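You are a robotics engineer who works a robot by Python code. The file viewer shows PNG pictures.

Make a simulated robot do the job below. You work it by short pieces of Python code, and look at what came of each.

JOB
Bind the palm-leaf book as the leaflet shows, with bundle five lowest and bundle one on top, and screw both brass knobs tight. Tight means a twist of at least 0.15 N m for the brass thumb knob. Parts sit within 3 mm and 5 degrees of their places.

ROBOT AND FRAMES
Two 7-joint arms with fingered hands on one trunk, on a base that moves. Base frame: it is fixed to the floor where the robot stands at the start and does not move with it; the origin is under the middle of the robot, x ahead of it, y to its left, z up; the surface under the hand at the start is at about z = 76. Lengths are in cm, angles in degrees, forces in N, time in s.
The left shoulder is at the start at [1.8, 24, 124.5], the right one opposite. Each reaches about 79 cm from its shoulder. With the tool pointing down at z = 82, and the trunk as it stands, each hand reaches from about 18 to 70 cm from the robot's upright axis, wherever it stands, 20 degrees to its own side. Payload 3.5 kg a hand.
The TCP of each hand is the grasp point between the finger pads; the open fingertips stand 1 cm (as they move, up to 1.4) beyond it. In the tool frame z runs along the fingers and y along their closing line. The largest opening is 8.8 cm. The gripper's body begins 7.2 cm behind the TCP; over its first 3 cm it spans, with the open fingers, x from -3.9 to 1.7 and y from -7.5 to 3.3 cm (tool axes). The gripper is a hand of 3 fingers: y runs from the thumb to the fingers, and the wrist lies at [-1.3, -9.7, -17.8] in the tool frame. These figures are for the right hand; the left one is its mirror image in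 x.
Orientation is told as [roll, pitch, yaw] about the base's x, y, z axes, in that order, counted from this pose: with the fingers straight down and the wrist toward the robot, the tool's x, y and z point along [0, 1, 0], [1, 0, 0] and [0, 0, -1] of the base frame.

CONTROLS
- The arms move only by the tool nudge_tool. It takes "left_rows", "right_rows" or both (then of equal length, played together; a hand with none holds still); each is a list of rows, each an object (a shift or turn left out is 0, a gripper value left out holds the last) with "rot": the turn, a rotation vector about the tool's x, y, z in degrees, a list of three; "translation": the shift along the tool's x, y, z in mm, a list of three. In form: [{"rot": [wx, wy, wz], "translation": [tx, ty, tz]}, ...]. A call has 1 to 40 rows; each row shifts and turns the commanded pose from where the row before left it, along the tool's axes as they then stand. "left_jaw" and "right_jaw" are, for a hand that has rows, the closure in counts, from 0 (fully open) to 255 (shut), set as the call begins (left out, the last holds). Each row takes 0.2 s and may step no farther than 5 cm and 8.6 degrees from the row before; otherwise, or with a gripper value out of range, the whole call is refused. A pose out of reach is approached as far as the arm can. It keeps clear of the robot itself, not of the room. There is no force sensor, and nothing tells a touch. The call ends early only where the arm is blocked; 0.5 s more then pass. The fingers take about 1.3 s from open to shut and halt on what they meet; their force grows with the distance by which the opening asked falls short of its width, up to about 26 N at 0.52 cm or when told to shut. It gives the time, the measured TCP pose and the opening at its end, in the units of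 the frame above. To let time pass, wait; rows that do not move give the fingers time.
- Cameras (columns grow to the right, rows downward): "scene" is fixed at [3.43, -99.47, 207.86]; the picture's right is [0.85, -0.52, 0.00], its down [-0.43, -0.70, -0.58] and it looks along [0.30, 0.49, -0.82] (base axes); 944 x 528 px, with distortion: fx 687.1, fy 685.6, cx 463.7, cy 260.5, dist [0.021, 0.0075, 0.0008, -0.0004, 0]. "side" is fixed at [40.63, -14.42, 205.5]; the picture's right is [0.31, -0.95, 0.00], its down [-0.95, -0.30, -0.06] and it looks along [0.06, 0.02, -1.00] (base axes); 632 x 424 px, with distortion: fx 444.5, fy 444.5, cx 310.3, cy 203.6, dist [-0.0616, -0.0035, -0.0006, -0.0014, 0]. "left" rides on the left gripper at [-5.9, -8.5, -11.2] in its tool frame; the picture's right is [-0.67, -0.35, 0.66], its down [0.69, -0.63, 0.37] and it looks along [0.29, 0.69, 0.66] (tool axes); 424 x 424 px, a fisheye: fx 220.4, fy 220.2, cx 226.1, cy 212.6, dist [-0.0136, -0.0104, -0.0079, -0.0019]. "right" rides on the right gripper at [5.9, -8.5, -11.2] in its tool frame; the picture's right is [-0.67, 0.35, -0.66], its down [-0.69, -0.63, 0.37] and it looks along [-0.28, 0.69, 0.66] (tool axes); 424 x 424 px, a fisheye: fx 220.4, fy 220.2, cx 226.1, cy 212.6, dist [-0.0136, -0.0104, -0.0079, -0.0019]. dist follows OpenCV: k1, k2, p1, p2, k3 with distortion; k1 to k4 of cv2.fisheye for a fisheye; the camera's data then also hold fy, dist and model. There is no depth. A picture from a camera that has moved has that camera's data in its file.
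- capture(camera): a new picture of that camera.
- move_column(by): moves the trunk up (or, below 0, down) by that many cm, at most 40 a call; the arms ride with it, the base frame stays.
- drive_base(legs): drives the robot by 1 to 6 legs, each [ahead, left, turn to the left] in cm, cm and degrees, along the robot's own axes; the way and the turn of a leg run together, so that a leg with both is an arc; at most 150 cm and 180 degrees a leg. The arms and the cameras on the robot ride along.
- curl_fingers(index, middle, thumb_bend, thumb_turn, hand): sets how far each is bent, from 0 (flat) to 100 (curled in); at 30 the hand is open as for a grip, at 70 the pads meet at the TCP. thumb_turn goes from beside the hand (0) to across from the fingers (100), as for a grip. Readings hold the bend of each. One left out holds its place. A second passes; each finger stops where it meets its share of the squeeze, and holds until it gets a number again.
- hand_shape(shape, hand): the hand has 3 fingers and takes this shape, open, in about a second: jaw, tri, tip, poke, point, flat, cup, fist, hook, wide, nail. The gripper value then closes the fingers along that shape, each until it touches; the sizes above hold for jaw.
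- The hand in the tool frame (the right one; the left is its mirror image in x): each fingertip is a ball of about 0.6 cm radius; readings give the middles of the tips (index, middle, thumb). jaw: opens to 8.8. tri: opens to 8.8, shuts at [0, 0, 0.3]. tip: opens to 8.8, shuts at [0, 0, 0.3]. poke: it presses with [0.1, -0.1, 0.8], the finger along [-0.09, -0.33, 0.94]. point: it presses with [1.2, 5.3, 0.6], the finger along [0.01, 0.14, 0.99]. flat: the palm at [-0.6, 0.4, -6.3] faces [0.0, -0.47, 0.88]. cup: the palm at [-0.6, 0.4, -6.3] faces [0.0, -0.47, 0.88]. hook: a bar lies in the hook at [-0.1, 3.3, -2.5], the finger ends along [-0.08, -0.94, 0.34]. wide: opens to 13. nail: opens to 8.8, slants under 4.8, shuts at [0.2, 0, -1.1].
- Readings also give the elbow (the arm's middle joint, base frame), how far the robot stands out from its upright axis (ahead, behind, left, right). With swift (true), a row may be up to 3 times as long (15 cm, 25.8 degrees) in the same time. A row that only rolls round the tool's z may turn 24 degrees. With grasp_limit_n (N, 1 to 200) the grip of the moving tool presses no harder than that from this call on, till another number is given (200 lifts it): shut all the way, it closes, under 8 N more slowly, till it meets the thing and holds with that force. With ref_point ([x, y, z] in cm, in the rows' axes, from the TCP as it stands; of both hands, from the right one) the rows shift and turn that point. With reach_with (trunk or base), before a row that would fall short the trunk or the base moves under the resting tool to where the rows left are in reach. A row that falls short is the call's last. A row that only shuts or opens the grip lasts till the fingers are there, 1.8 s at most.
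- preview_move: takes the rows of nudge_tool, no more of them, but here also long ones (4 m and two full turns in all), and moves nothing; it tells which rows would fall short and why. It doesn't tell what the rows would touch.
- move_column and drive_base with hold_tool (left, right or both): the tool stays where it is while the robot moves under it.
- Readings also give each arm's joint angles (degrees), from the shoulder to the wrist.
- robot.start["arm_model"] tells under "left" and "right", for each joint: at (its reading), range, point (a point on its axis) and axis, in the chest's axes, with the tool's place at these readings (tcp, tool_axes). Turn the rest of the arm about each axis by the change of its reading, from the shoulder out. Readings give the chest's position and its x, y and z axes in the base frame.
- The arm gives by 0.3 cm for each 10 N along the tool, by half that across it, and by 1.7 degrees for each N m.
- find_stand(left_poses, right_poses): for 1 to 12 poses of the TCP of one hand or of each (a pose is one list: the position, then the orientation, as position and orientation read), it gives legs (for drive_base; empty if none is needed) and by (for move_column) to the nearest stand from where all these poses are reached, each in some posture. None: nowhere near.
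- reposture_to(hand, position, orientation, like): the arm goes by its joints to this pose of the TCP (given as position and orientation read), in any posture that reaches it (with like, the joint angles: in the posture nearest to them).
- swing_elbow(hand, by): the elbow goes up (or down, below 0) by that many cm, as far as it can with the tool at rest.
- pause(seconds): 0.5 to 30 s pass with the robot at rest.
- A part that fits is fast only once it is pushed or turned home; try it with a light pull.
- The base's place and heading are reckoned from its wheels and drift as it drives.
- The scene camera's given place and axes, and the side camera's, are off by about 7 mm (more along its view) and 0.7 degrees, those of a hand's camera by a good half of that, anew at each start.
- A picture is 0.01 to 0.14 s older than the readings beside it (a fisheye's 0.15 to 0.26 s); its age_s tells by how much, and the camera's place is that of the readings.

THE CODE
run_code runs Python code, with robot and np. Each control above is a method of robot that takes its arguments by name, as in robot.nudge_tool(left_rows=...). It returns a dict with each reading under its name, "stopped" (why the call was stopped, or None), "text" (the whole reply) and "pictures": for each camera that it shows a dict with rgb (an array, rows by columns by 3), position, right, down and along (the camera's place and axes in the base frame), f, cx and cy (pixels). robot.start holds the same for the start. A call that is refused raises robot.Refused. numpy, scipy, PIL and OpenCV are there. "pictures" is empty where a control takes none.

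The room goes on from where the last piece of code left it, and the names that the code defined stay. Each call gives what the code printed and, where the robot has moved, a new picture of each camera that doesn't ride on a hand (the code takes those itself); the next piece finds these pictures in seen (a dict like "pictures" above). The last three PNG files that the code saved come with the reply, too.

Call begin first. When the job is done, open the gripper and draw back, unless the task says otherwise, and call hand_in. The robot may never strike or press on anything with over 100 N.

Request:
begin()

```text
The code runs in /workdir/runs/start0.
time_s: 0.0
left_position: [31.68, 44.32, 99.92]
left_orientation: [-0.1, 0.1, -0.1]
left_finger_gap: 8.78
left_shape: jaw
left_bend: [30.0, 30.0, 30.0, 97.0]
left_fingertips: [[-0.45, 4.84, 0.14], [0.92, 4.96, 0.25], [-0.08, -4.97, 0.05]]
left_joint angles: [-21.2, 54.2, 29.2, 129.8, 84.0, -88.8, 38.8]
left_elbow: [-5.29, 49.25, 108.9]
right_position: [40.87, -23.01, 102.93]
right_orientation: [0.0, 0.0, 0.1]
right_finger_gap: 8.75
right_shape: jaw
right_bend: [30.0, 30.0, 30.0, 97.0]
right_fingertips: [[0.44, 4.92, 0.19], [-0.88, 4.96, 0.31], [-0.02, -5.0, 0.15]]
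right_joint angles: [23.1, -5.6, 11.0, 134.5, 60.4, -155.0, 57.3]
right_elbow: [15.56, -20.5, 96.69]
trunk travel left (down, up): [-32.0, 13.5]
robot x, y, heading: [-0.04, 0.23, 0.1]
stands out: [47.3, 23.0, 56.1, 30.3]
chest position: [-1.45, 0.1, 124.49]
chest axes: [[0.9987, -0.0001, -0.0507], [0.0, 1.0, -0.0012], [0.0507, 0.0012, 0.9987]]
at 0 s; pictures: scene, side
```

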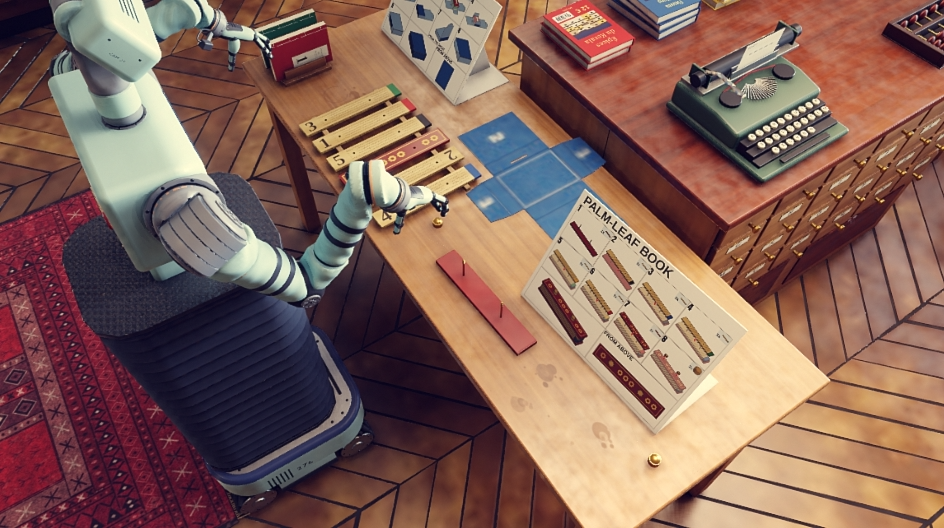

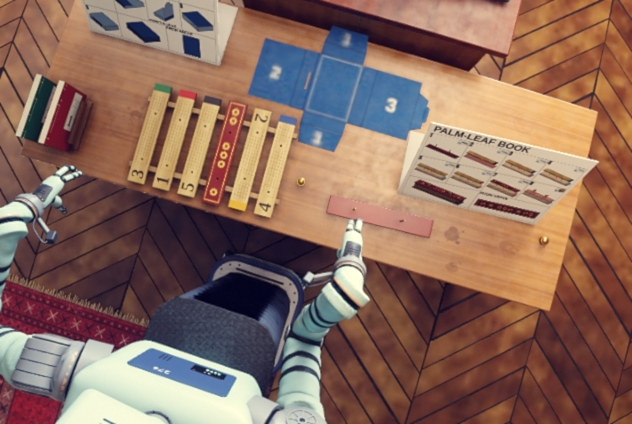

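```python
from PIL import Image
import cv2, json
print(robot.start.keys())
P=robot.start['pictures']
for k,v in P.items():
    print(k,{a:b for a,b in v.items() if a!='rgb'})
def crop(pic,box,s,name):
    im=Image.fromarray(np.asarray(pic['rgb'],dtype=np.uint8)).crop(box)
    im=im.resize((int(im.width*s),int(im.height*s)),Image.LANCZOS); im.save(name)
crop(P['scene'],(500,180,760,440),4,'a.png')
crop(P['scene'],(280,70,560,370),3.5,'b.png')
crop(P['side'],(110,60,450,260),3.5,'c.png')
print(robot.start['arm_model'])
```

```text
dict_keys(['stopped', 'text', 'time_s', 'left_position', 'left_orientation', 'left_finger_gap', 'left_shape', 'left_bend', 'left_fingertips', 'left_joint angles', 'left_elbow', 'right_position', 'right_orientation', 'right_finger_gap', 'right_shape', 'right_bend', 'right_fingertips', 'right_joint angles', 'right_elbow', 'trunk travel left (down, up)', 'robot x, y, heading', 'stands out', 'chest position', 'chest axes', 'pictures', 'arm_model'])
scene {'position': array([  3.43, -99.47, 207.86]), 'right': array([ 0.853, -0.522,  0.   ]), 'down': array([-0.4255, -0.6954, -0.5791]), 'along': array([ 0.3023,  0.494 , -0.8153]), 'f': 687.1, 'cx': 463.7, 'cy': 260.5, 'fy': 685.6, 'dist': array([ 0.021 ,  0.0075,  0.0008, -0.0004,  0.    ]), 'model': 'radial', 'age_s': 0.017}
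right {'position': array([ 32.28, -17.13, 114.16]), 'right': array([ 0.3502, -0.6687,  0.6559]), 'down': array([-0.6292, -0.6867, -0.364 ]), 'along': array([ 0.6938, -0.2851, -0.6612]), 'f': 220.4, 'cx': 226.1, 'cy': 212.6, 'fy': 220.2, 'dist': array([-0.0136, -0.0104, -0.0079, -0.0019]), 'model': 'fisheye', 'age_s': 0.216}
left {'position': array([ 23.3 ,  38.6 , 111.38]), 'right': array([-0.3497, -0.6717, -0.653 ]), 'down': array([-0.6297,  0.6847, -0.367 ]), 'along': array([ 0.6936,  0.2829, -0.6625]), 'f': 220.4, 'cx': 226.1, 'cy': 212.6, 'fy': 220.2, 'dist': array([-0.0136, -0.0104, -0.0079, -0.0019]), 'model': 'fisheye', 'age_s': 0.208}
side {'position': array([ 40.63, -14.42, 205.5 ]), 'right': array([ 0.3055, -0.9522,  0.    ]), 'down': array([-0.9504, -0.3049, -0.0618]), 'along': array([ 0.0588,  0.0189, -0.9981]), 'f': 444.5, 'cx': 310.3, 'cy': 203.6, 'fy': 444.5, 'dist': array([-0.0616, -0.0035, -0.0006, -0.0014,  0.    ]), 'model': 'radial', 'age_s': 0.019}
{'left': {'at': [-21.23, 54.17, 29.17, 129.76, 84.0, -88.8, 38.79], 'range': [[-66.0, 170.0], [-23.0, 147.0], [-147.0, 147.0], [2.0, 144.0], [-164.0, 164.0], [-164.0, 164.0], [-172.0, 172.0]], 'point': [[3.88, 17.15, 0.13], [3.15, 23.85, 0.27], [0.55, 31.04, -4.54], [-2.88, 48.91, -15.56], [6.33, 49.44, -12.96], [23.67, 45.3, -5.2], [27.2, 45.3, -9.42]], 'axis': [[0.0003, -0.955, -0.2966], [0.9325, 0.1075, -0.3449], [0.2888, -0.7953, 0.533], [0.2649, -0.4686, -0.8428], [-0.8919, 0.2131, -0.3989], [-0.7377, -0.6742, 0.0354], [-0.6413, 0.0002, 0.7673]], 'slides': [False, False, False, False, False, False, False], 'tcp': [34.24, 44.03, -22.48], 'tool_axes': [[0.001, 1.0, 0.0007], [0.9987, -0.0011, 0.0503], [0.0503, 0.0006, -0.9987]]}, 'right': {'at': [23.11, -5.58, 11.01, 134.54, 60.4, -154.96, 57.35], 'range':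 [[-66.0, 170.0], [-23.0, 147.0], [-147.0, 147.0], [2.0, 144.0], [-164.0, 164.0], [-164.0, 164.0], [-172.0, 172.0]], 'point': [[3.88, -17.45, 0.09], [4.66, -24.14, 0.24], [7.94, -23.05, -8.11], [18.27, -20.73, -26.56], [24.65, -21.9, -19.49], [32.61, -24.57, -1.96], [36.14, -24.57, -6.18]], 'axis': [[-0.0002, -0.9557, 0.2944], [-0.9194, -0.1156, -0.376], [0.3628, 0.1203, -0.9241], [-0.0263, -0.9899, -0.1392], [0.4094, -0.1377, 0.9019], [0.8802, -0.4672, 0.0837], [0.6416, 0.0008, -0.767]], 'slides': [False, False, False, False, False, False, False], 'tcp': [43.19, -23.29, -19.22], 'tool_axes': [[-0.0001, 1.0, 0.001], [0.9987, 0.0001, 0.0508], [0.0508, 0.001, -0.9987]]}}
at 0 s; pictures: a.png, b.png, c.png
```

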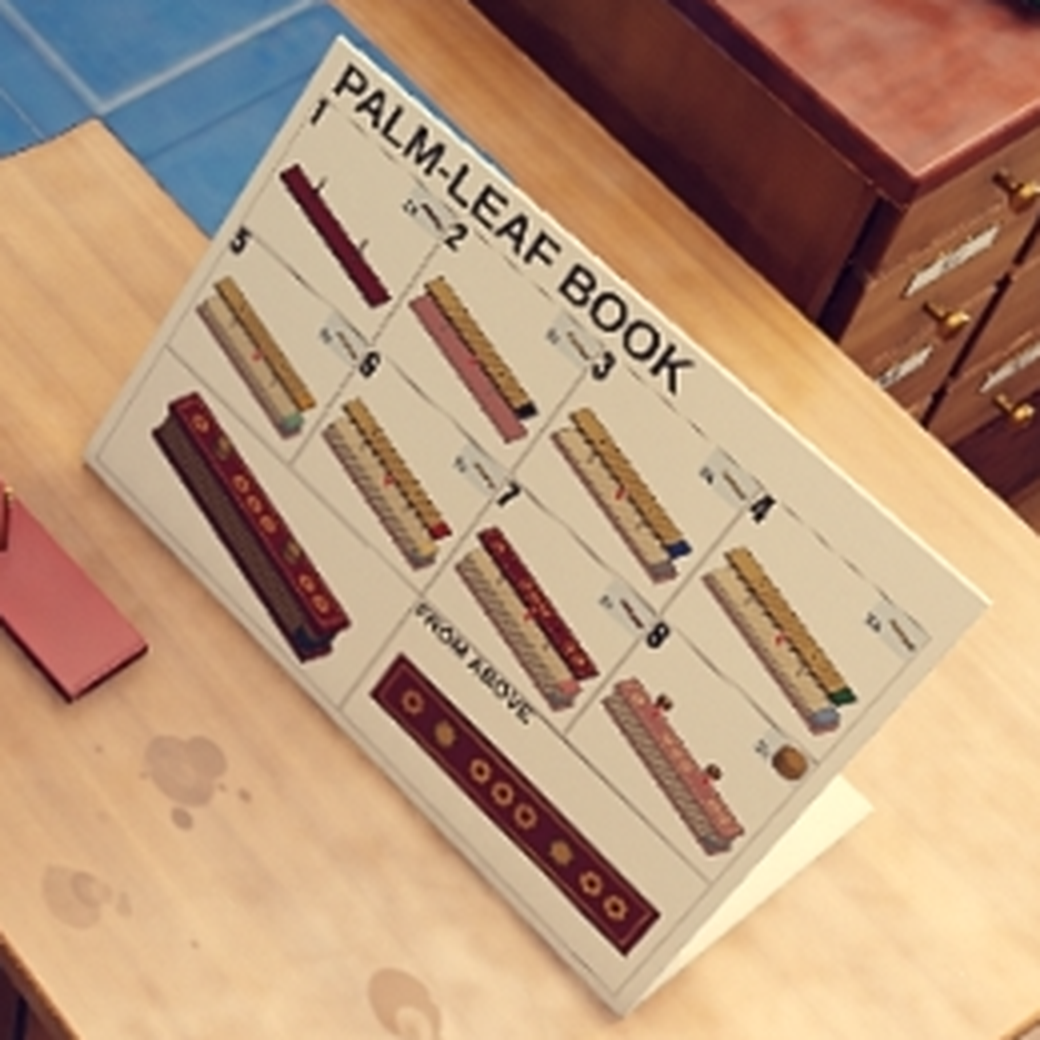

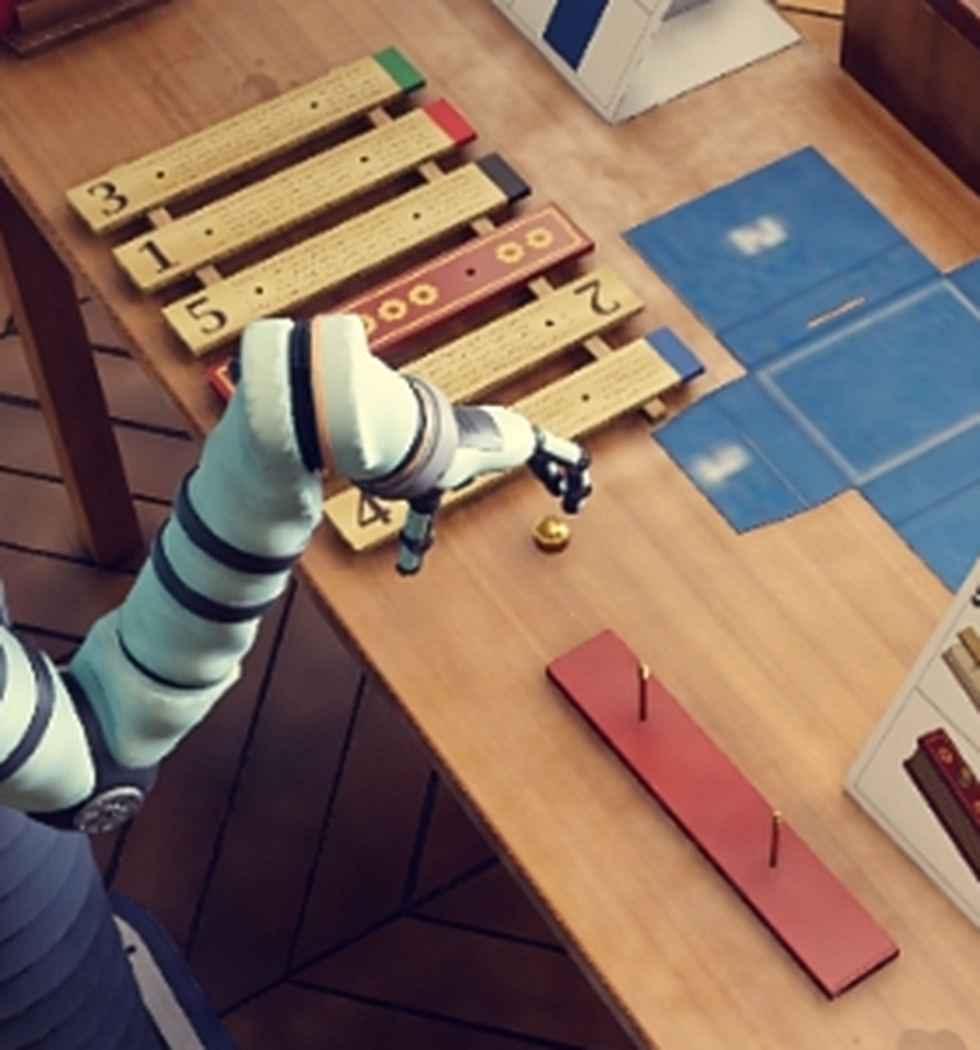

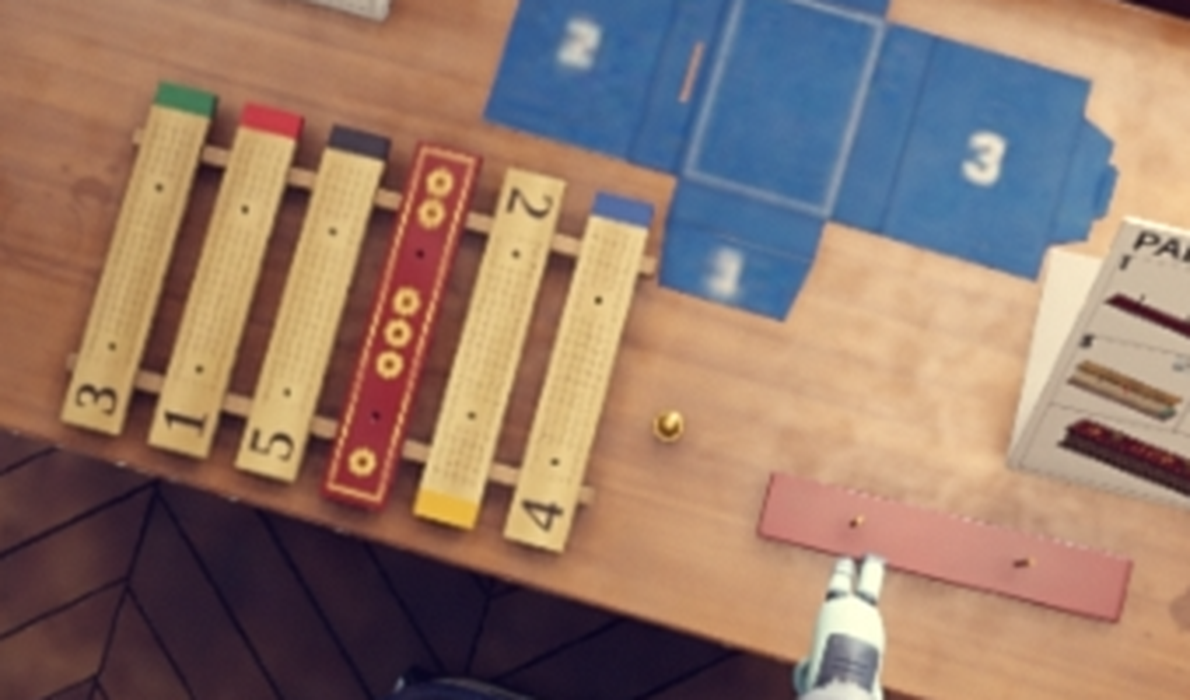

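```python
from scipy.spatial.transform import Rotation as Rot
def ray(pic,u,v):
    K=np.array([[pic['f'],0,pic['cx']],[0,pic.get('fy',pic['f']),pic['cy']],[0,0,1.]])
    p=np.array([[[u,v]]],dtype=np.float64)
    if pic['model']=='fisheye':
        x=(u-pic['cx'])/pic['f']; y=(v-pic['cy'])/pic['fy']
        rd=np.hypot(x,y); th=rd; k=pic['dist']
        for i in range(30):
            t2=th*th
            f=th*(1+k[0]*t2+k[1]*t2**2+k[2]*t2**3+k[3]*t2**4)-rd
            df=1+3*k[0]*t2+5*k[1]*t2**2+7*k[2]*t2**3+9*k[3]*t2**4
            th-=f/df
        s=np.sin(th)/max(rd,1e-9)
        d=x*s*pic['right']+y*s*pic['down']+np.cos(th)*pic['along']
    else:
        x,y=cv2.undistortPoints(p,K,np.array(pic['dist']))[0,0]
        d=x*pic['right']+y*pic['down']+pic['along']
    return np.array(pic['position'],float),d/np.linalg.norm(d)
def onz(pic,u,v,z):
    o,d=ray(pic,u,v); return o+d*(z-o[2])/d[2]
def proj(pic,X):
    X=np.asarray(X,float); d=X-pic['position']
    x=d@pic['right']; y=d@pic['down']; z=d@pic['along']; k=pic['dist']
    if pic['model']=='fisheye':
        r=np.hypot(x,y); th=np.arctan2(r,z); t2=th*th
        rd=th*(1+k[0]*t2+k[1]*t2**2+k[2]*t2**3+k[3]*t2**4)
        s=rd/np.maximum(r,1e-9)
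        return np.stack([pic['cx']+pic['f']*x*s,pic['cy']+pic['fy']*y*s],-1)
    x=x/z;y=y/z;r2=x*x+y*y; rad=1+k[0]*r2+k[1]*r2**2+k[4]*r2**3
    xd=x*rad+2*k[2]*x*y+k[3]*(r2+2*x*x); yd=y*rad+k[2]*(r2+2*y*y)+2*k[3]*x*y
    return np.stack([pic['cx']+pic['f']*xd,pic['cy']+pic['fy']*yd],-1)
def tri(obs):
    A=np.zeros((3,3));b=np.zeros(3)
    for pic,u,v in obs:
        o,d=ray(pic,u,v); M=np.eye(3)-np.outer(d,d); A+=M;b+=M@o
    X=np.linalg.solve(A,b)
    return X,[np.round(proj(p,X)-[u,v],1) for p,u,v in obs]
np.set_printoptions(precision=2,suppress=True)
S0=P['scene'];D0=P['side']
def sb(u,v): return (280+(u+.5)/3.5-.5,70+(v+.5)/3.5-.5)
def sc(u,v): return (110+(u+.5)/3.5-.5,60+(v+.5)/3.5-.5)
pts={'3near':((160,175),(112,346)),'3far':((314,105),(159,187)),'1near':((208,232),(199,369)),'1far':((364,159),(244,209)),
'5near':((259,290),(287,392)),'5far':((416,215),(332,231)),'cfar':((470,272),(420,254)),'2far':((549,323),(516,254)),'4far':((585,397),(598,300)),
'knob':((551,533),(668,425)),'postL':((644,668),(857,520)),'postR':((777,817),(1026,562)),'bNL':((546,668),(759,533)),'bFL':((610,630),(774,473)),'bFR':((899,952),(1131,562)),'bNR':((832,992),(1117,620))}
for k,(a,b) in pts.items():
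    print(k,*tri([(S0,*sb(*a)),(D0,*sc(*b))]))
print('knob2',*tri([(S0,654,460),(D0,543.5,240.5)]))
crop(P['right'],(0,0,424,424),2.3,'a.png');crop(P['left'],(0,0,424,424),2.3,'b.png')
```

```text
3near [45.06 39.6  76.91] [array([ 2.6, -0. ]), array([-1.7,  1.8])]
3far [58.93 40.13 77.33] [array([ 2.9, -0.2]), array([-1.9,  2.1])]
1near [45.47 31.82 77.08] [array([ 2.6, -0.1]), array([-1.6,  1.7])]
1far [59.37 32.54 77.37] [array([ 2.7, -0.3]), array([-1.7,  1.9])]
5near [45.92 23.99 77.42] [array([ 2.4, -0.1]), array([-1.5,  1.6])]
5far [59.79 24.75 77.59] [array([ 2.7, -0.3]), array([-1.7,  1.9])]
cfar [60.16 16.97 77.97] [array([ 2.6, -0.4]), array([-1.5,  1.8])]
2far [62.57  9.33 78.02] [array([ 2.6, -0.5]), array([-1.5,  1.8])]
4far [61.01  1.61 78.13] [array([ 2.4, -0.5]), array([-1.4,  1.7])]
knob [53.05 -7.04 76.84] [array([ 2.3, -0.4]), array([-1.3,  1.5])]
postL [ 50.03 -23.97  83.07] [array([ 1.6, -0.3]), array([-0.9,  1. ])]
postR [ 51.01 -37.72  83.13] [array([ 1.2, -0.3]), array([-0.7,  0.7])]
bNL [ 46.84 -16.98  77.05] [array([ 2.2, -0.4]), array([-1.2,  1.4])]
bFL [ 51.97 -16.67  77.34] [array([ 2. , -0.4]), array([-1.1,  1.3])]
bFR [ 54.12 -47.06  77.72] [array([ 1.3, -0.3]), array([-0.7,  0.8])]
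bNR [ 49.11 -47.28  77.84] [array([ 1.7, -0.4]), array([-0.9,  1. ])]
knob2 [ 58.4  -79.96  78.08] [array([ 1.3, -0.4]), array([-0.7,  0.7])]
at 0 s; pictures: a.png, b.png
```

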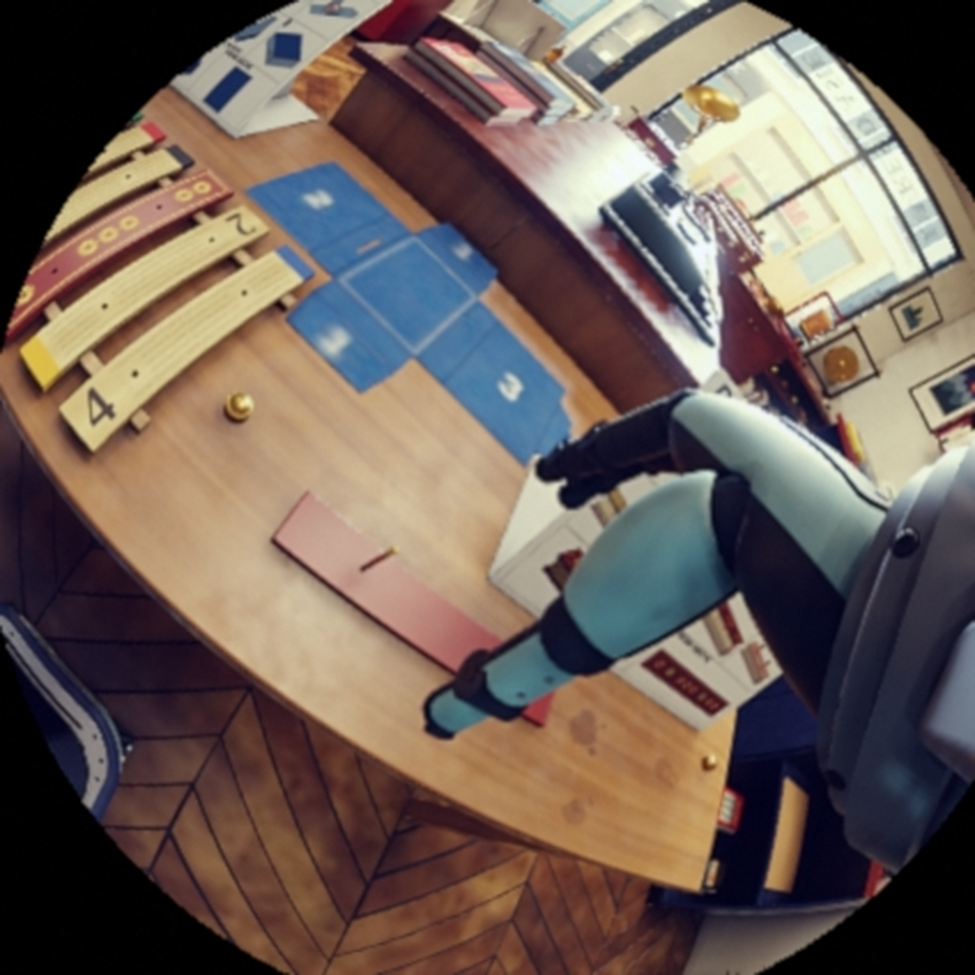

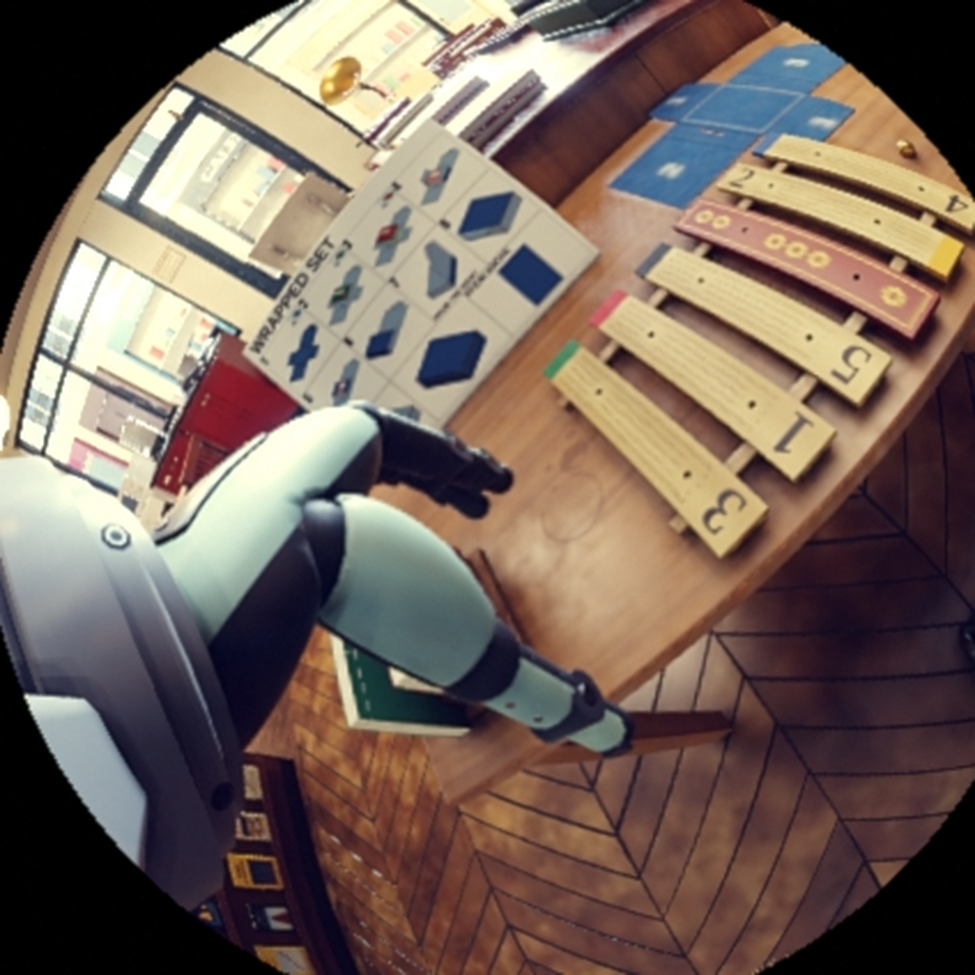

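```python
R0=np.array([[0,1,0],[1,0,0],[0,0,-1.]]).T
def Rof(o): return Rot.from_euler('xyz',o,degrees=True).as_matrix()@R0
def oof(R): return Rot.from_matrix(R@R0.T).as_euler('xyz',degrees=True)
ST={'r':robot.start}
def upd(r):
    if 'right_position' in r: ST['r']=r
    if r.get('stopped'): print('STOPPED:',r['stopped'])
    return r
def pose(h):
    r=ST['r']; return np.array(r[h+'_position'],float),Rof(r[h+'_orientation'])
def mkrows(p0,Ra,p1,Rb,step=3.0,ang=7.0):
    rv=Rot.from_matrix(Ra.T@Rb).as_rotvec()
    n=int(max(1,np.ceil(np.linalg.norm(p1-p0)/step),np.ceil(np.degrees(np.linalg.norm(rv))/ang)))
    rows=[];R=Ra.copy();dR=Rot.from_rotvec(rv/n).as_matrix()
    for i in range(n):
        rows.append({'rot':[float(x) for x in np.degrees(rv/n)],'translation':[float(x) for x in R.T@(p1-p0)/n*10]})
        R=R@dR
    return rows
def path(h,wps,step=3.0,ang=7.0):
    p,R=pose(h);rows=[]
    for q,o in wps:
        q=np.array(q,float);Rb=R if o is None else (np.array(o) if np.ndim(o)==2 else Rof(o))
        rows+=mkrows(p,R,q,Rb,step,ang);p,R=q,Rb
    return rows
def show(h):
    r=ST['r'];print(h,'t',r['time_s'],r[h+'_position'],r[h+'_orientation'],'gap',r[h+'_finger_gap'],'J',r[h+'_joint angles'],'elb',r[h+'_elbow'])
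def go(h,*wps,step=3.0,ang=7.0,quiet=False,**kw):
    rows=path(h,wps,step,ang)
    for i in range(0,len(rows),40):
        r=upd(robot.nudge_tool(**{h+'_rows':rows[i:i+40]},**kw))
        if r['stopped']: break
    if not quiet: show(h)
    return r
def prev(h,*wps):
    r=robot.preview_move(**{h+'_rows':path(h,wps,10,20)}); print(r['text']); return r
def cap(c):
    r=robot.capture(camera=c); upd(r); return r['pictures'][c]
for nm,a,b in [('TL',(585,189),(430,122)),('TR',(747,330),(598,161)),('BL',(521,296),(398,193)),('BR',(655,433),(536,224))]:
    print(nm,*tri([(S0,*a),(D0,*b)]))
r=robot.find_stand(right_poses=[[52,40,77,0,0,93],[52,40,90,0,0,93],[50.5,-31,78,0,0,4],[50.5,-31,90,0,0,4]]);print(r['text'])
r=robot.find_stand(right_poses=[[53,24,77,0,0,93],[53,24,90,0,0,93],[50.5,-31,78,0,0,4],[50.5,-31,90,0,0,4]]);print(r['text'])
r=robot.find_stand(right_poses=[[55,9,77,0,0,-87],[55,9,90,0,0,-87]]);print(r['text'])
r=robot.find_stand(left_poses=[[55,9,77,0,0,-87],[55,9,90,0,0,-87],[50.5,-31,78,0,0,4],[50.5,-31,90,0,0,4]]);print(r['text'])
prev('right',([50,-31,92],[0,0,4]))
prev('right',([54,1,92],[0,0,93]))
r=robot.capture(camera='right');print(r.keys(),r['text'])
```

```text
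TL [ 73.31 -33.34 102.52] [array([ 2.2, -0.8]), array([-1.3,  1.5])]
TR [ 76.85 -74.55 103.46] [array([ 2.7, -1. ]), array([-1.6,  1.5])]
BL [ 58.53 -35.21  76.53] [array([ 2.2, -0.5]), array([-1.2,  1.3])]
BR [ 62.06 -76.08  78.62] [array([ 2.2, -0.6]), array([-1.1,  1.1])]
legs: [[15.0, 22.5, 0.0]]
by: -20.0
legs: [[15.0, 15.0, 0.0]]
by: -10.0
legs: [[15.0, 15.0, 0.0]]
by: -10.0
legs: [[15.0, -15.0, 0.0]]
by: -20.0
every row is in reach
right fingertips at the last pose, as now bent (base frame): [[54.8, -30.3, 92.0], [55.0, -31.7, 91.9], [44.9, -31.5, 92.1]]
every row is in reach
right fingertips at the last pose, as now bent (base frame): [[53.2, 5.7, 91.9], [54.6, 5.9, 91.8], [54.2, -4.2, 92.0]]
dict_keys(['stopped', 'text', 'taken', 'pictures']) taken
at 0 s; pictures: scene, side
```

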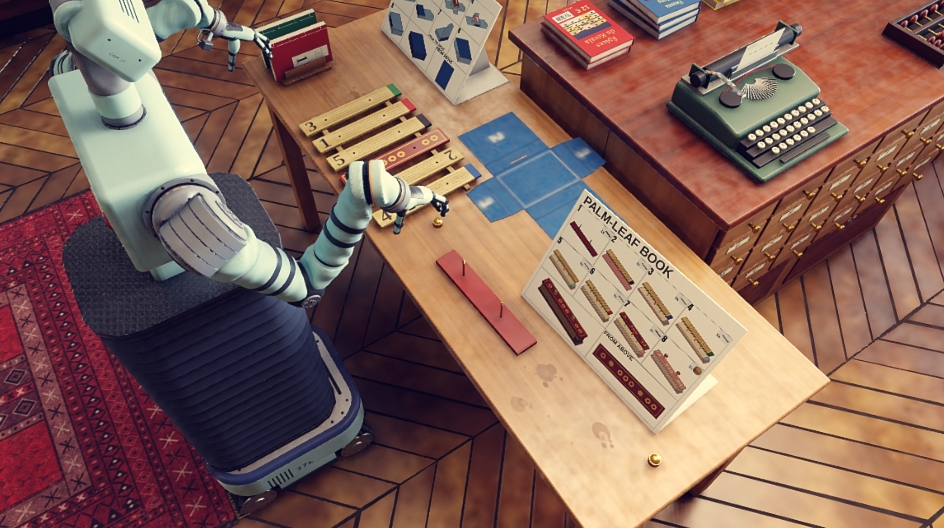

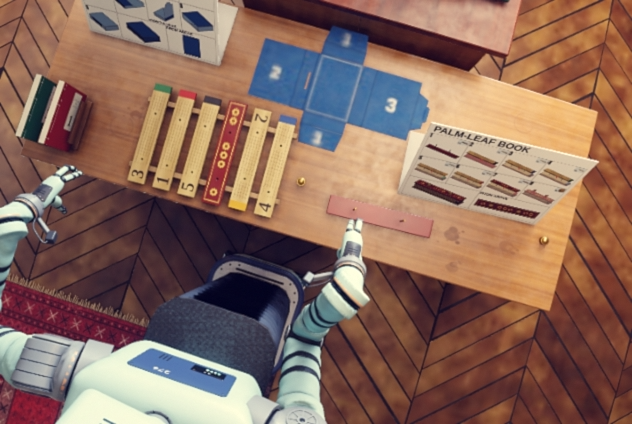

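```python
V={}
def snap(h,name):
    robot.pause(seconds=0.5); 
    r=upd(robot.pause(seconds=0.5))
    p=cap(h); p=dict(p); p['tcp']=pose(h); p['base']=r['robot x, y, heading']; V[name]=p; return p
def rect(pic,o,ex,ey,w,hh,s,name=None,grid=False):
    # orthographic view of plane: origin o (top-left), ex to right, ey down, size w x hh cm, s px/cm
    o=np.array(o,float);ex=np.array(ex,float);ey=np.array(ey,float)
    uu,vv=np.meshgrid(np.arange(int(w*s))/s,np.arange(int(hh*s))/s)
    X=o+uu[...,None]*ex+vv[...,None]*ey
    m=proj(pic,X).astype(np.float32)
    im=cv2.remap(np.ascontiguousarray(pic['rgb']),m[...,0],m[...,1],cv2.INTER_CUBIC)
    if name: Image.fromarray(im).save(name)
    return im
go('right',([46,-40,100],[0,0,0]))
p=snap('right','a1');crop(p,(0,0,424,424),2.3,'a.png')
go('right',([46,-62,104],[0,0,0]))
p=snap('right','a2');crop(p,(0,0,424,424),2.3,'b.png')
TL=np.array([73.3,-33.3,102.5]);TR=np.array([76.85,-74.5,102.5]);BL=np.array([58.5,-35.2,76.3])
ex=(TR-TL)/np.linalg.norm(TR-TL);ey=(BL-TL)/np.linalg.norm(BL-TL)
rect(p,TL-2*ex-2*ey,ex,ey,46,35,26,'c.png');
```

```text
right t 2.3 [45.76, -40.27, 100.01] [0.0, 0.1, 0.1] gap 8.76 J [20.8, 23.0, 25.6, 111.9, 69.6, -124.6, 35.1] elb [15.08, -36.12, 99.38]
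right t 5.5 [46.03, -62.04, 104.2] [0.1, 0.1, 0.1] gap 8.76 J [30.8, 46.5, 41.2, 71.1, 75.8, -114.1, 3.7] elb [17.39, -45.69, 109.2]
at 7 s; pictures: scene, side, a.png, b.png, c.png
```

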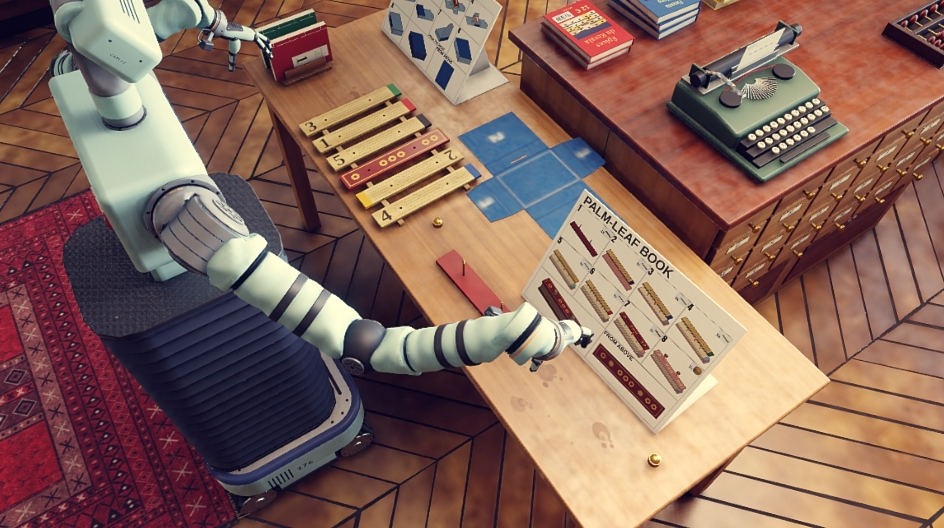

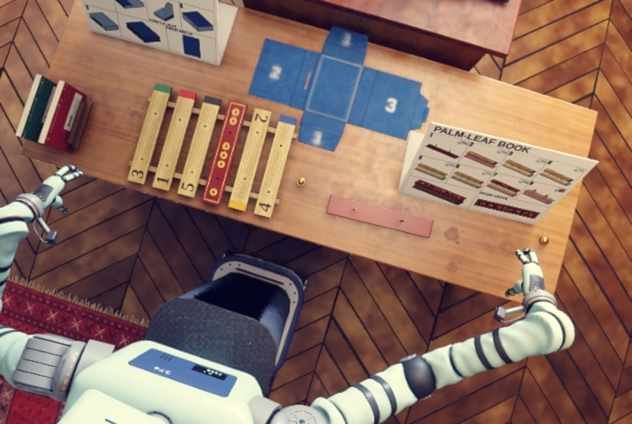

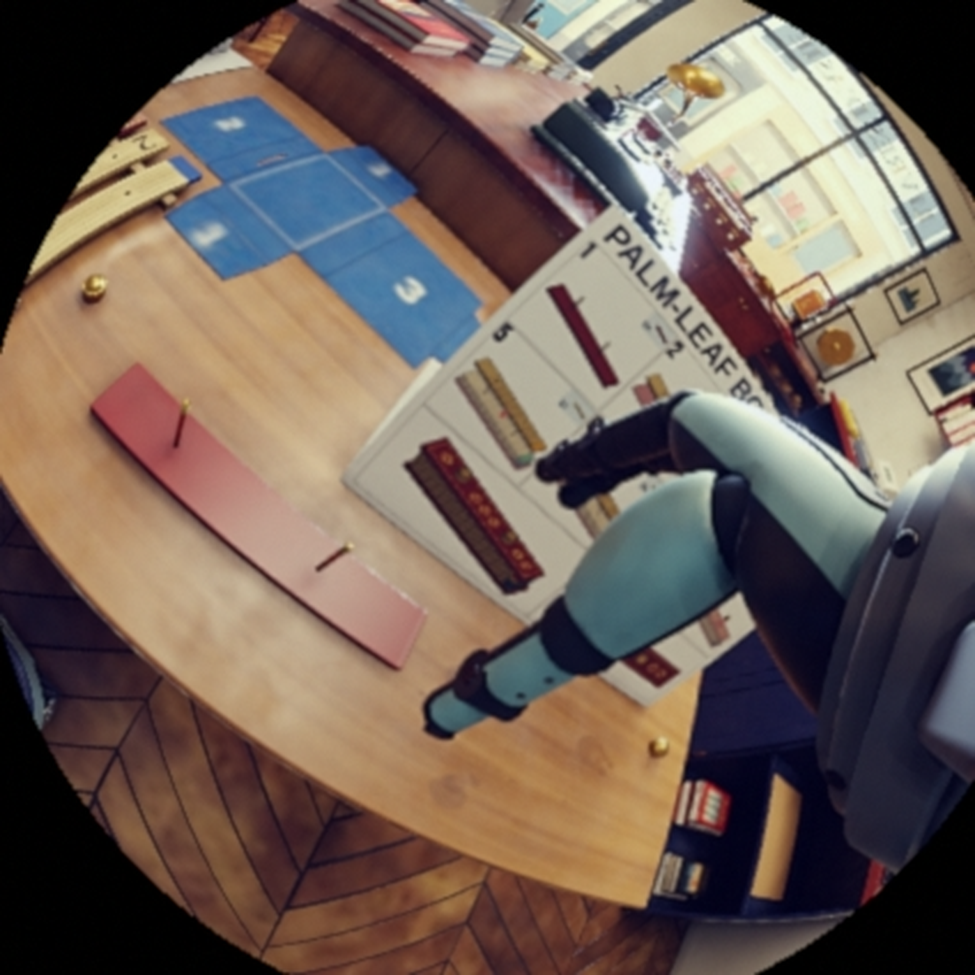

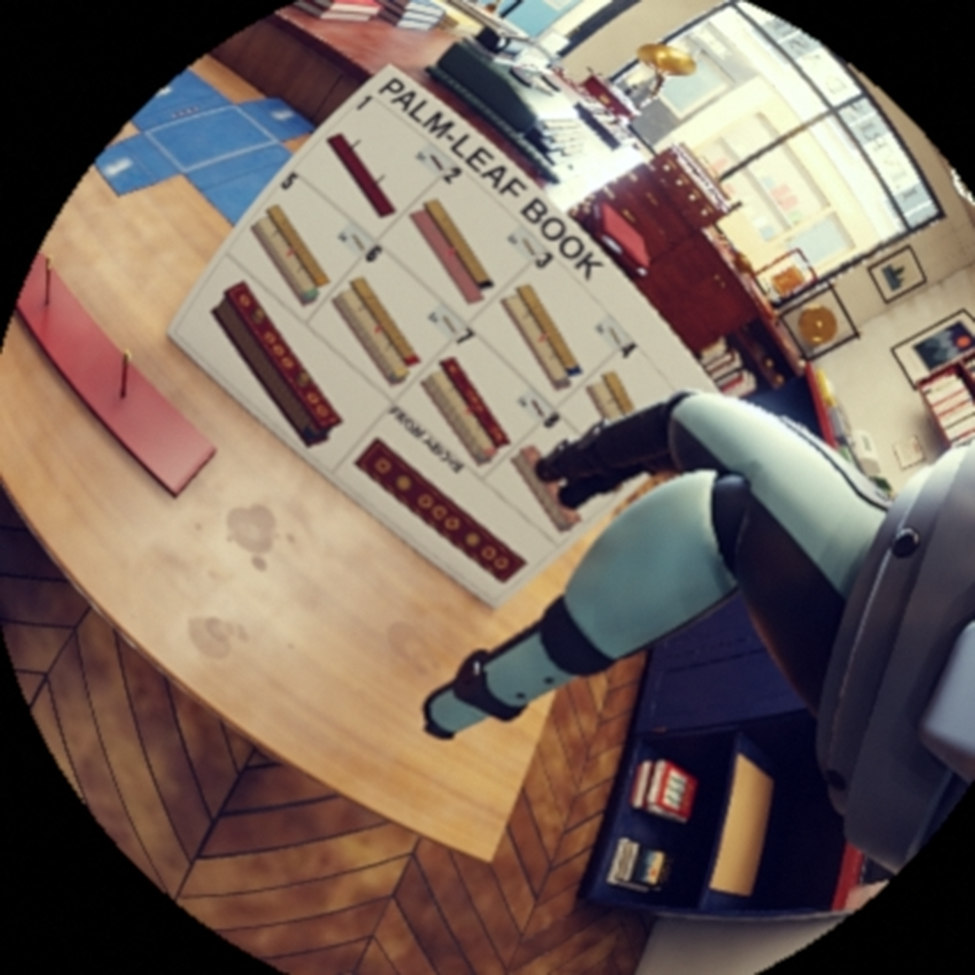

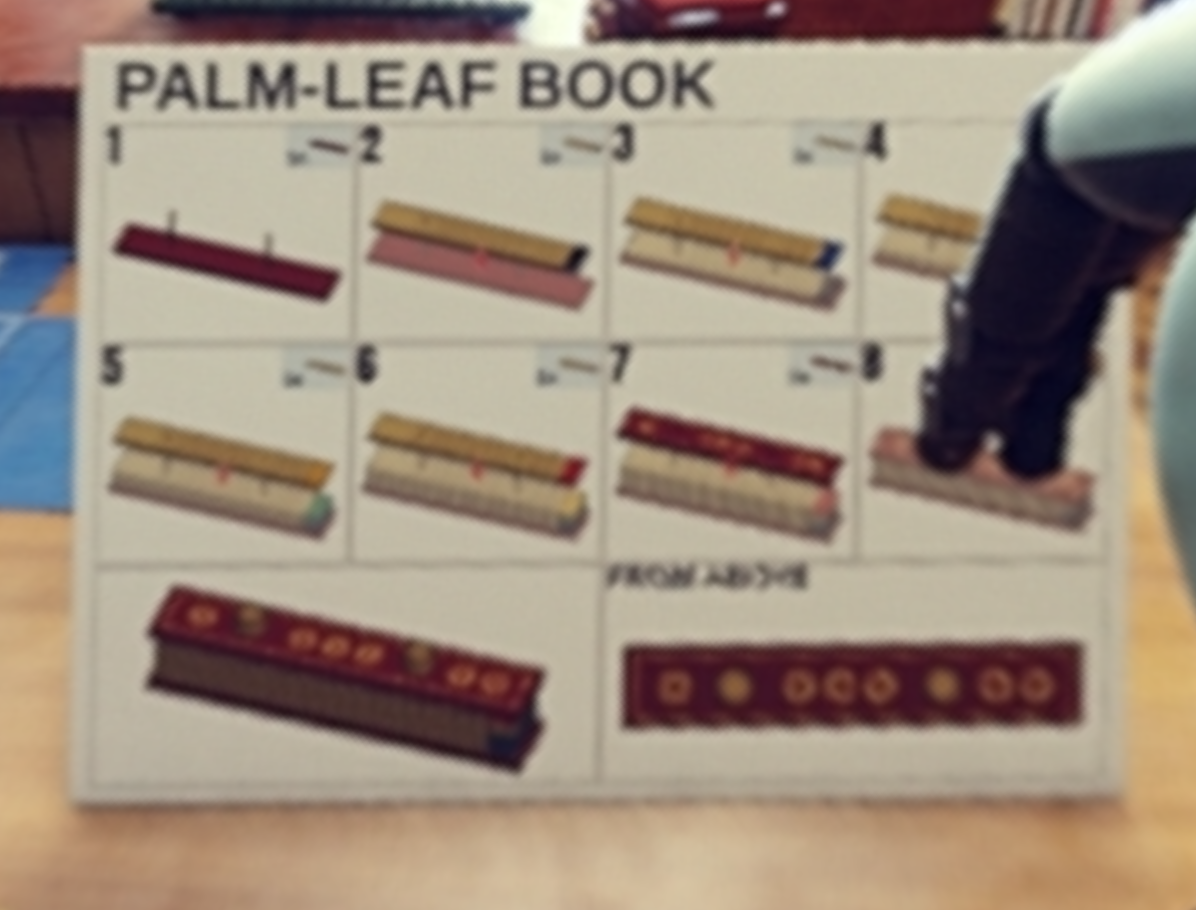

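```python
poses={'b1':([50,-38,90],[0,0,0]),'b2':([50,-31,87],[0,0,4]),'b3':([52,-26,90],[0,0,45]),'b4':([54,-20,90],[0,0,90]),'b5':([56,-8,88],[0,0,90]),'b6':([54,1.5,86],[0,0,93]),'b7':([52,-8,88],[0,0,30]),'b8':([50,-10,88],[0,0,-5]),'b9':([48,-24,90],[0,0,-25])}
p,R=pose('right')
r=robot.preview_move(right_rows=path('right',[([46,-42,100],[0,0,0])]+list(poses.values()),10,20));print(r['text'])
```

```text
every row is in reach
right fingertips at the last pose, as now bent (base frame): [[52.9, -25.6, 89.8], [52.4, -26.9, 89.7], [43.7, -21.8, 89.9]]
at 7 s; pictures: scene, side
```

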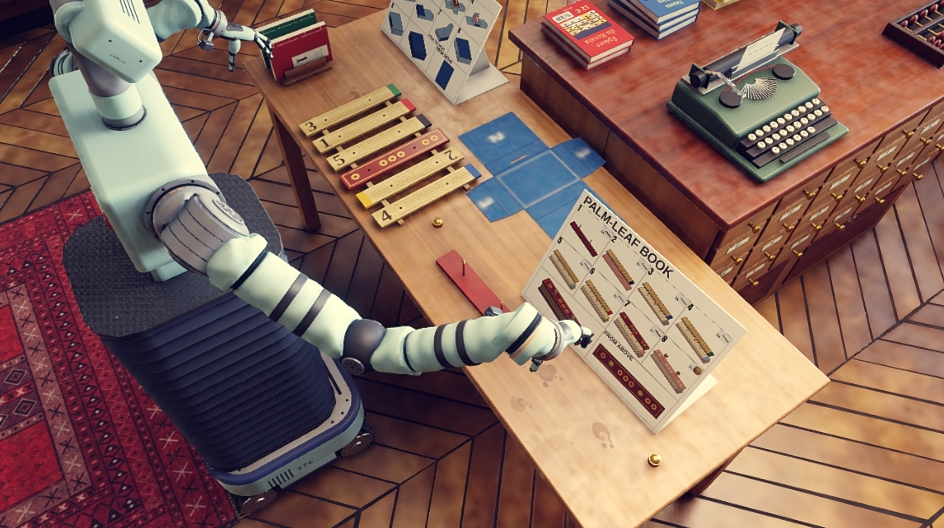

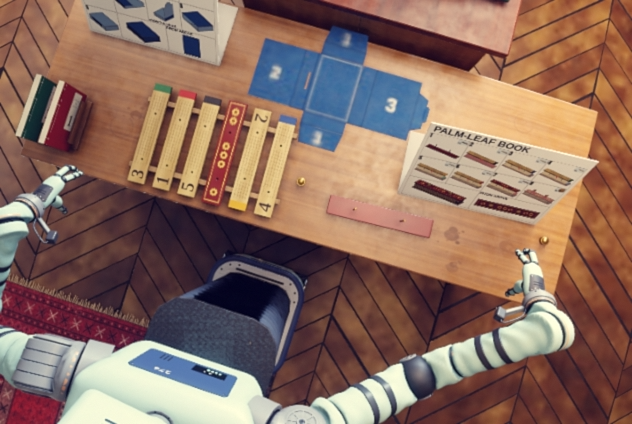

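```python
go('right',([46,-42,100],[0,0,0]))
for k,w in poses.items():
    r=go('right',w)
    if r['stopped']: break
    p=snap('right',k); print(k,p['tcp'][0],oof(p['tcp'][1]),p['base'],ST['r']['chest position'])
def sheet(names,name,s=1.0,cols=3):
    ims=[cv2.resize(np.asarray(V[k]['rgb']),None,fx=s,fy=s,interpolation=cv2.INTER_CUBIC) for k in names]
    while len(ims)%cols: ims.append(ims[0]*0)
    Image.fromarray(np.vstack([np.hstack(ims[i:i+cols]) for i in range(0,len(ims),cols)])).save(name)
sheet(list(poses),'a.png',1.1)
```

```text
right t 8.5 [46.02, -41.95, 99.89] [-0.1, -0.2, -0.1] gap 8.76 J [20.8, 23.7, 27.5, 109.3, 69.0, -122.0, 31.3] elb [14.78, -36.7, 99.72]
right t 9.8 [50.22, -37.84, 89.93] [0.0, 0.3, -0.1] gap 8.76 J [18.9, 17.6, 18.3, 96.4, 49.0, -96.1, 19.0] elb [14.54, -33.12, 97.66]
b1 [ 50.17 -37.81  89.96] [-0.   0.2 -0.1] [-0.04, 0.23, 0.1] [-1.25, 0.03, 124.35]
right t 12.2 [49.97, -31.02, 87.13] [0.0, -0.2, 4.0] gap 8.76 J [16.5, 12.1, 11.0, 98.0, 42.6, -90.8, 18.7] elb [13.03, -30.31, 96.3]
b2 [ 49.97 -31.03  87.13] [ 0.  -0.2  4. ] [-0.04, 0.23, 0.1] [-1.25, 0.05, 124.35]
right t 14.9 [51.85, -26.12, 90.08] [0.0, 0.2, 45.1] gap 8.76 J [26.8, 20.8, 5.7, 86.8, 75.3, -101.0, -9.0] elb [18.21, -33.5, 100.0]
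b3 [ 51.84 -26.12  90.08] [ 0.1  0.1 44.9] [-0.04, 0.23, 0.1] [-1.22, 0.04, 124.35]
right t 17.7 [54.18, -20.17, 89.99] [-0.2, -0.3, 90.2] gap 8.76 J [45.5, 20.0, -1.8, 57.1, 97.1, -116.5, -42.7] elb [26.35, -30.94, 106.04]
b4 [ 54.17 -20.19  89.98] [-0.2 -0.3 90.1] [-0.04, 0.23, 0.1] [-1.29, 0.01, 124.47]
right t 20.1 [56.12, -7.78, 88.02] [0.3, 0.2, 90.0] gap 8.76 J [54.4, 8.4, -7.6, 43.2, 84.2, -100.1, -47.3] elb [28.69, -23.16, 107.72]
b5 [55.9  -7.78 87.88] [ 0.2  0.1 90. ] [-0.04, 0.23, 0.1] [-1.27, 0.23, 124.51]
right t 22.4 [54.19, 1.54, 85.98] [0.0, 0.3, 92.9] gap 8.76 J [58.4, -0.9, -11.6, 34.2, 77.9, -89.2, -51.3] elb [29.39, -18.18, 109.01]
b6 [54.09  1.59 85.98] [-0.   0.3 92.9] [-0.04, 0.23, 0.1] [-1.3, 0.19, 124.55]
right t 25.6 [52.03, -8.11, 88.13] [0.0, 0.0, 29.9] gap 8.76 J [30.5, 13.0, -22.0, 89.6, 47.0, -84.7, 26.6] elb [19.86, -28.07, 99.38]
b7 [52.03 -8.07 88.11] [ 0.1  0.  30. ] [-0.04, 0.23, 0.1] [-1.26, 0.12, 124.47]
right t 28.1 [49.98, -10.1, 88.01] [0.3, -0.2, -5.2] gap 8.76 J [27.2, 11.9, -28.4, 97.0, 28.8, -99.5, 72.6] elb [18.14, -27.53, 98.3]
b8 [ 49.98 -10.1   88.  ] [ 0.3 -0.2 -5.1] [-0.04, 0.23, 0.1] [-1.27, 0.12, 124.43]
right t 30.5 [48.07, -24.04, 90.17] [-0.3, -0.1, -24.6] gap 8.76 J [18.9, 17.7, -13.7, 107.8, 31.8, -111.5, 79.7] elb [14.1, -31.98, 97.35]
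b9 [ 48.08 -24.04  90.16] [ -0.3  -0.1 -24.7] [-0.04, 0.23, 0.1] [-1.32, 0.12, 124.51]
at 31 s; pictures: scene, side, a.png
```

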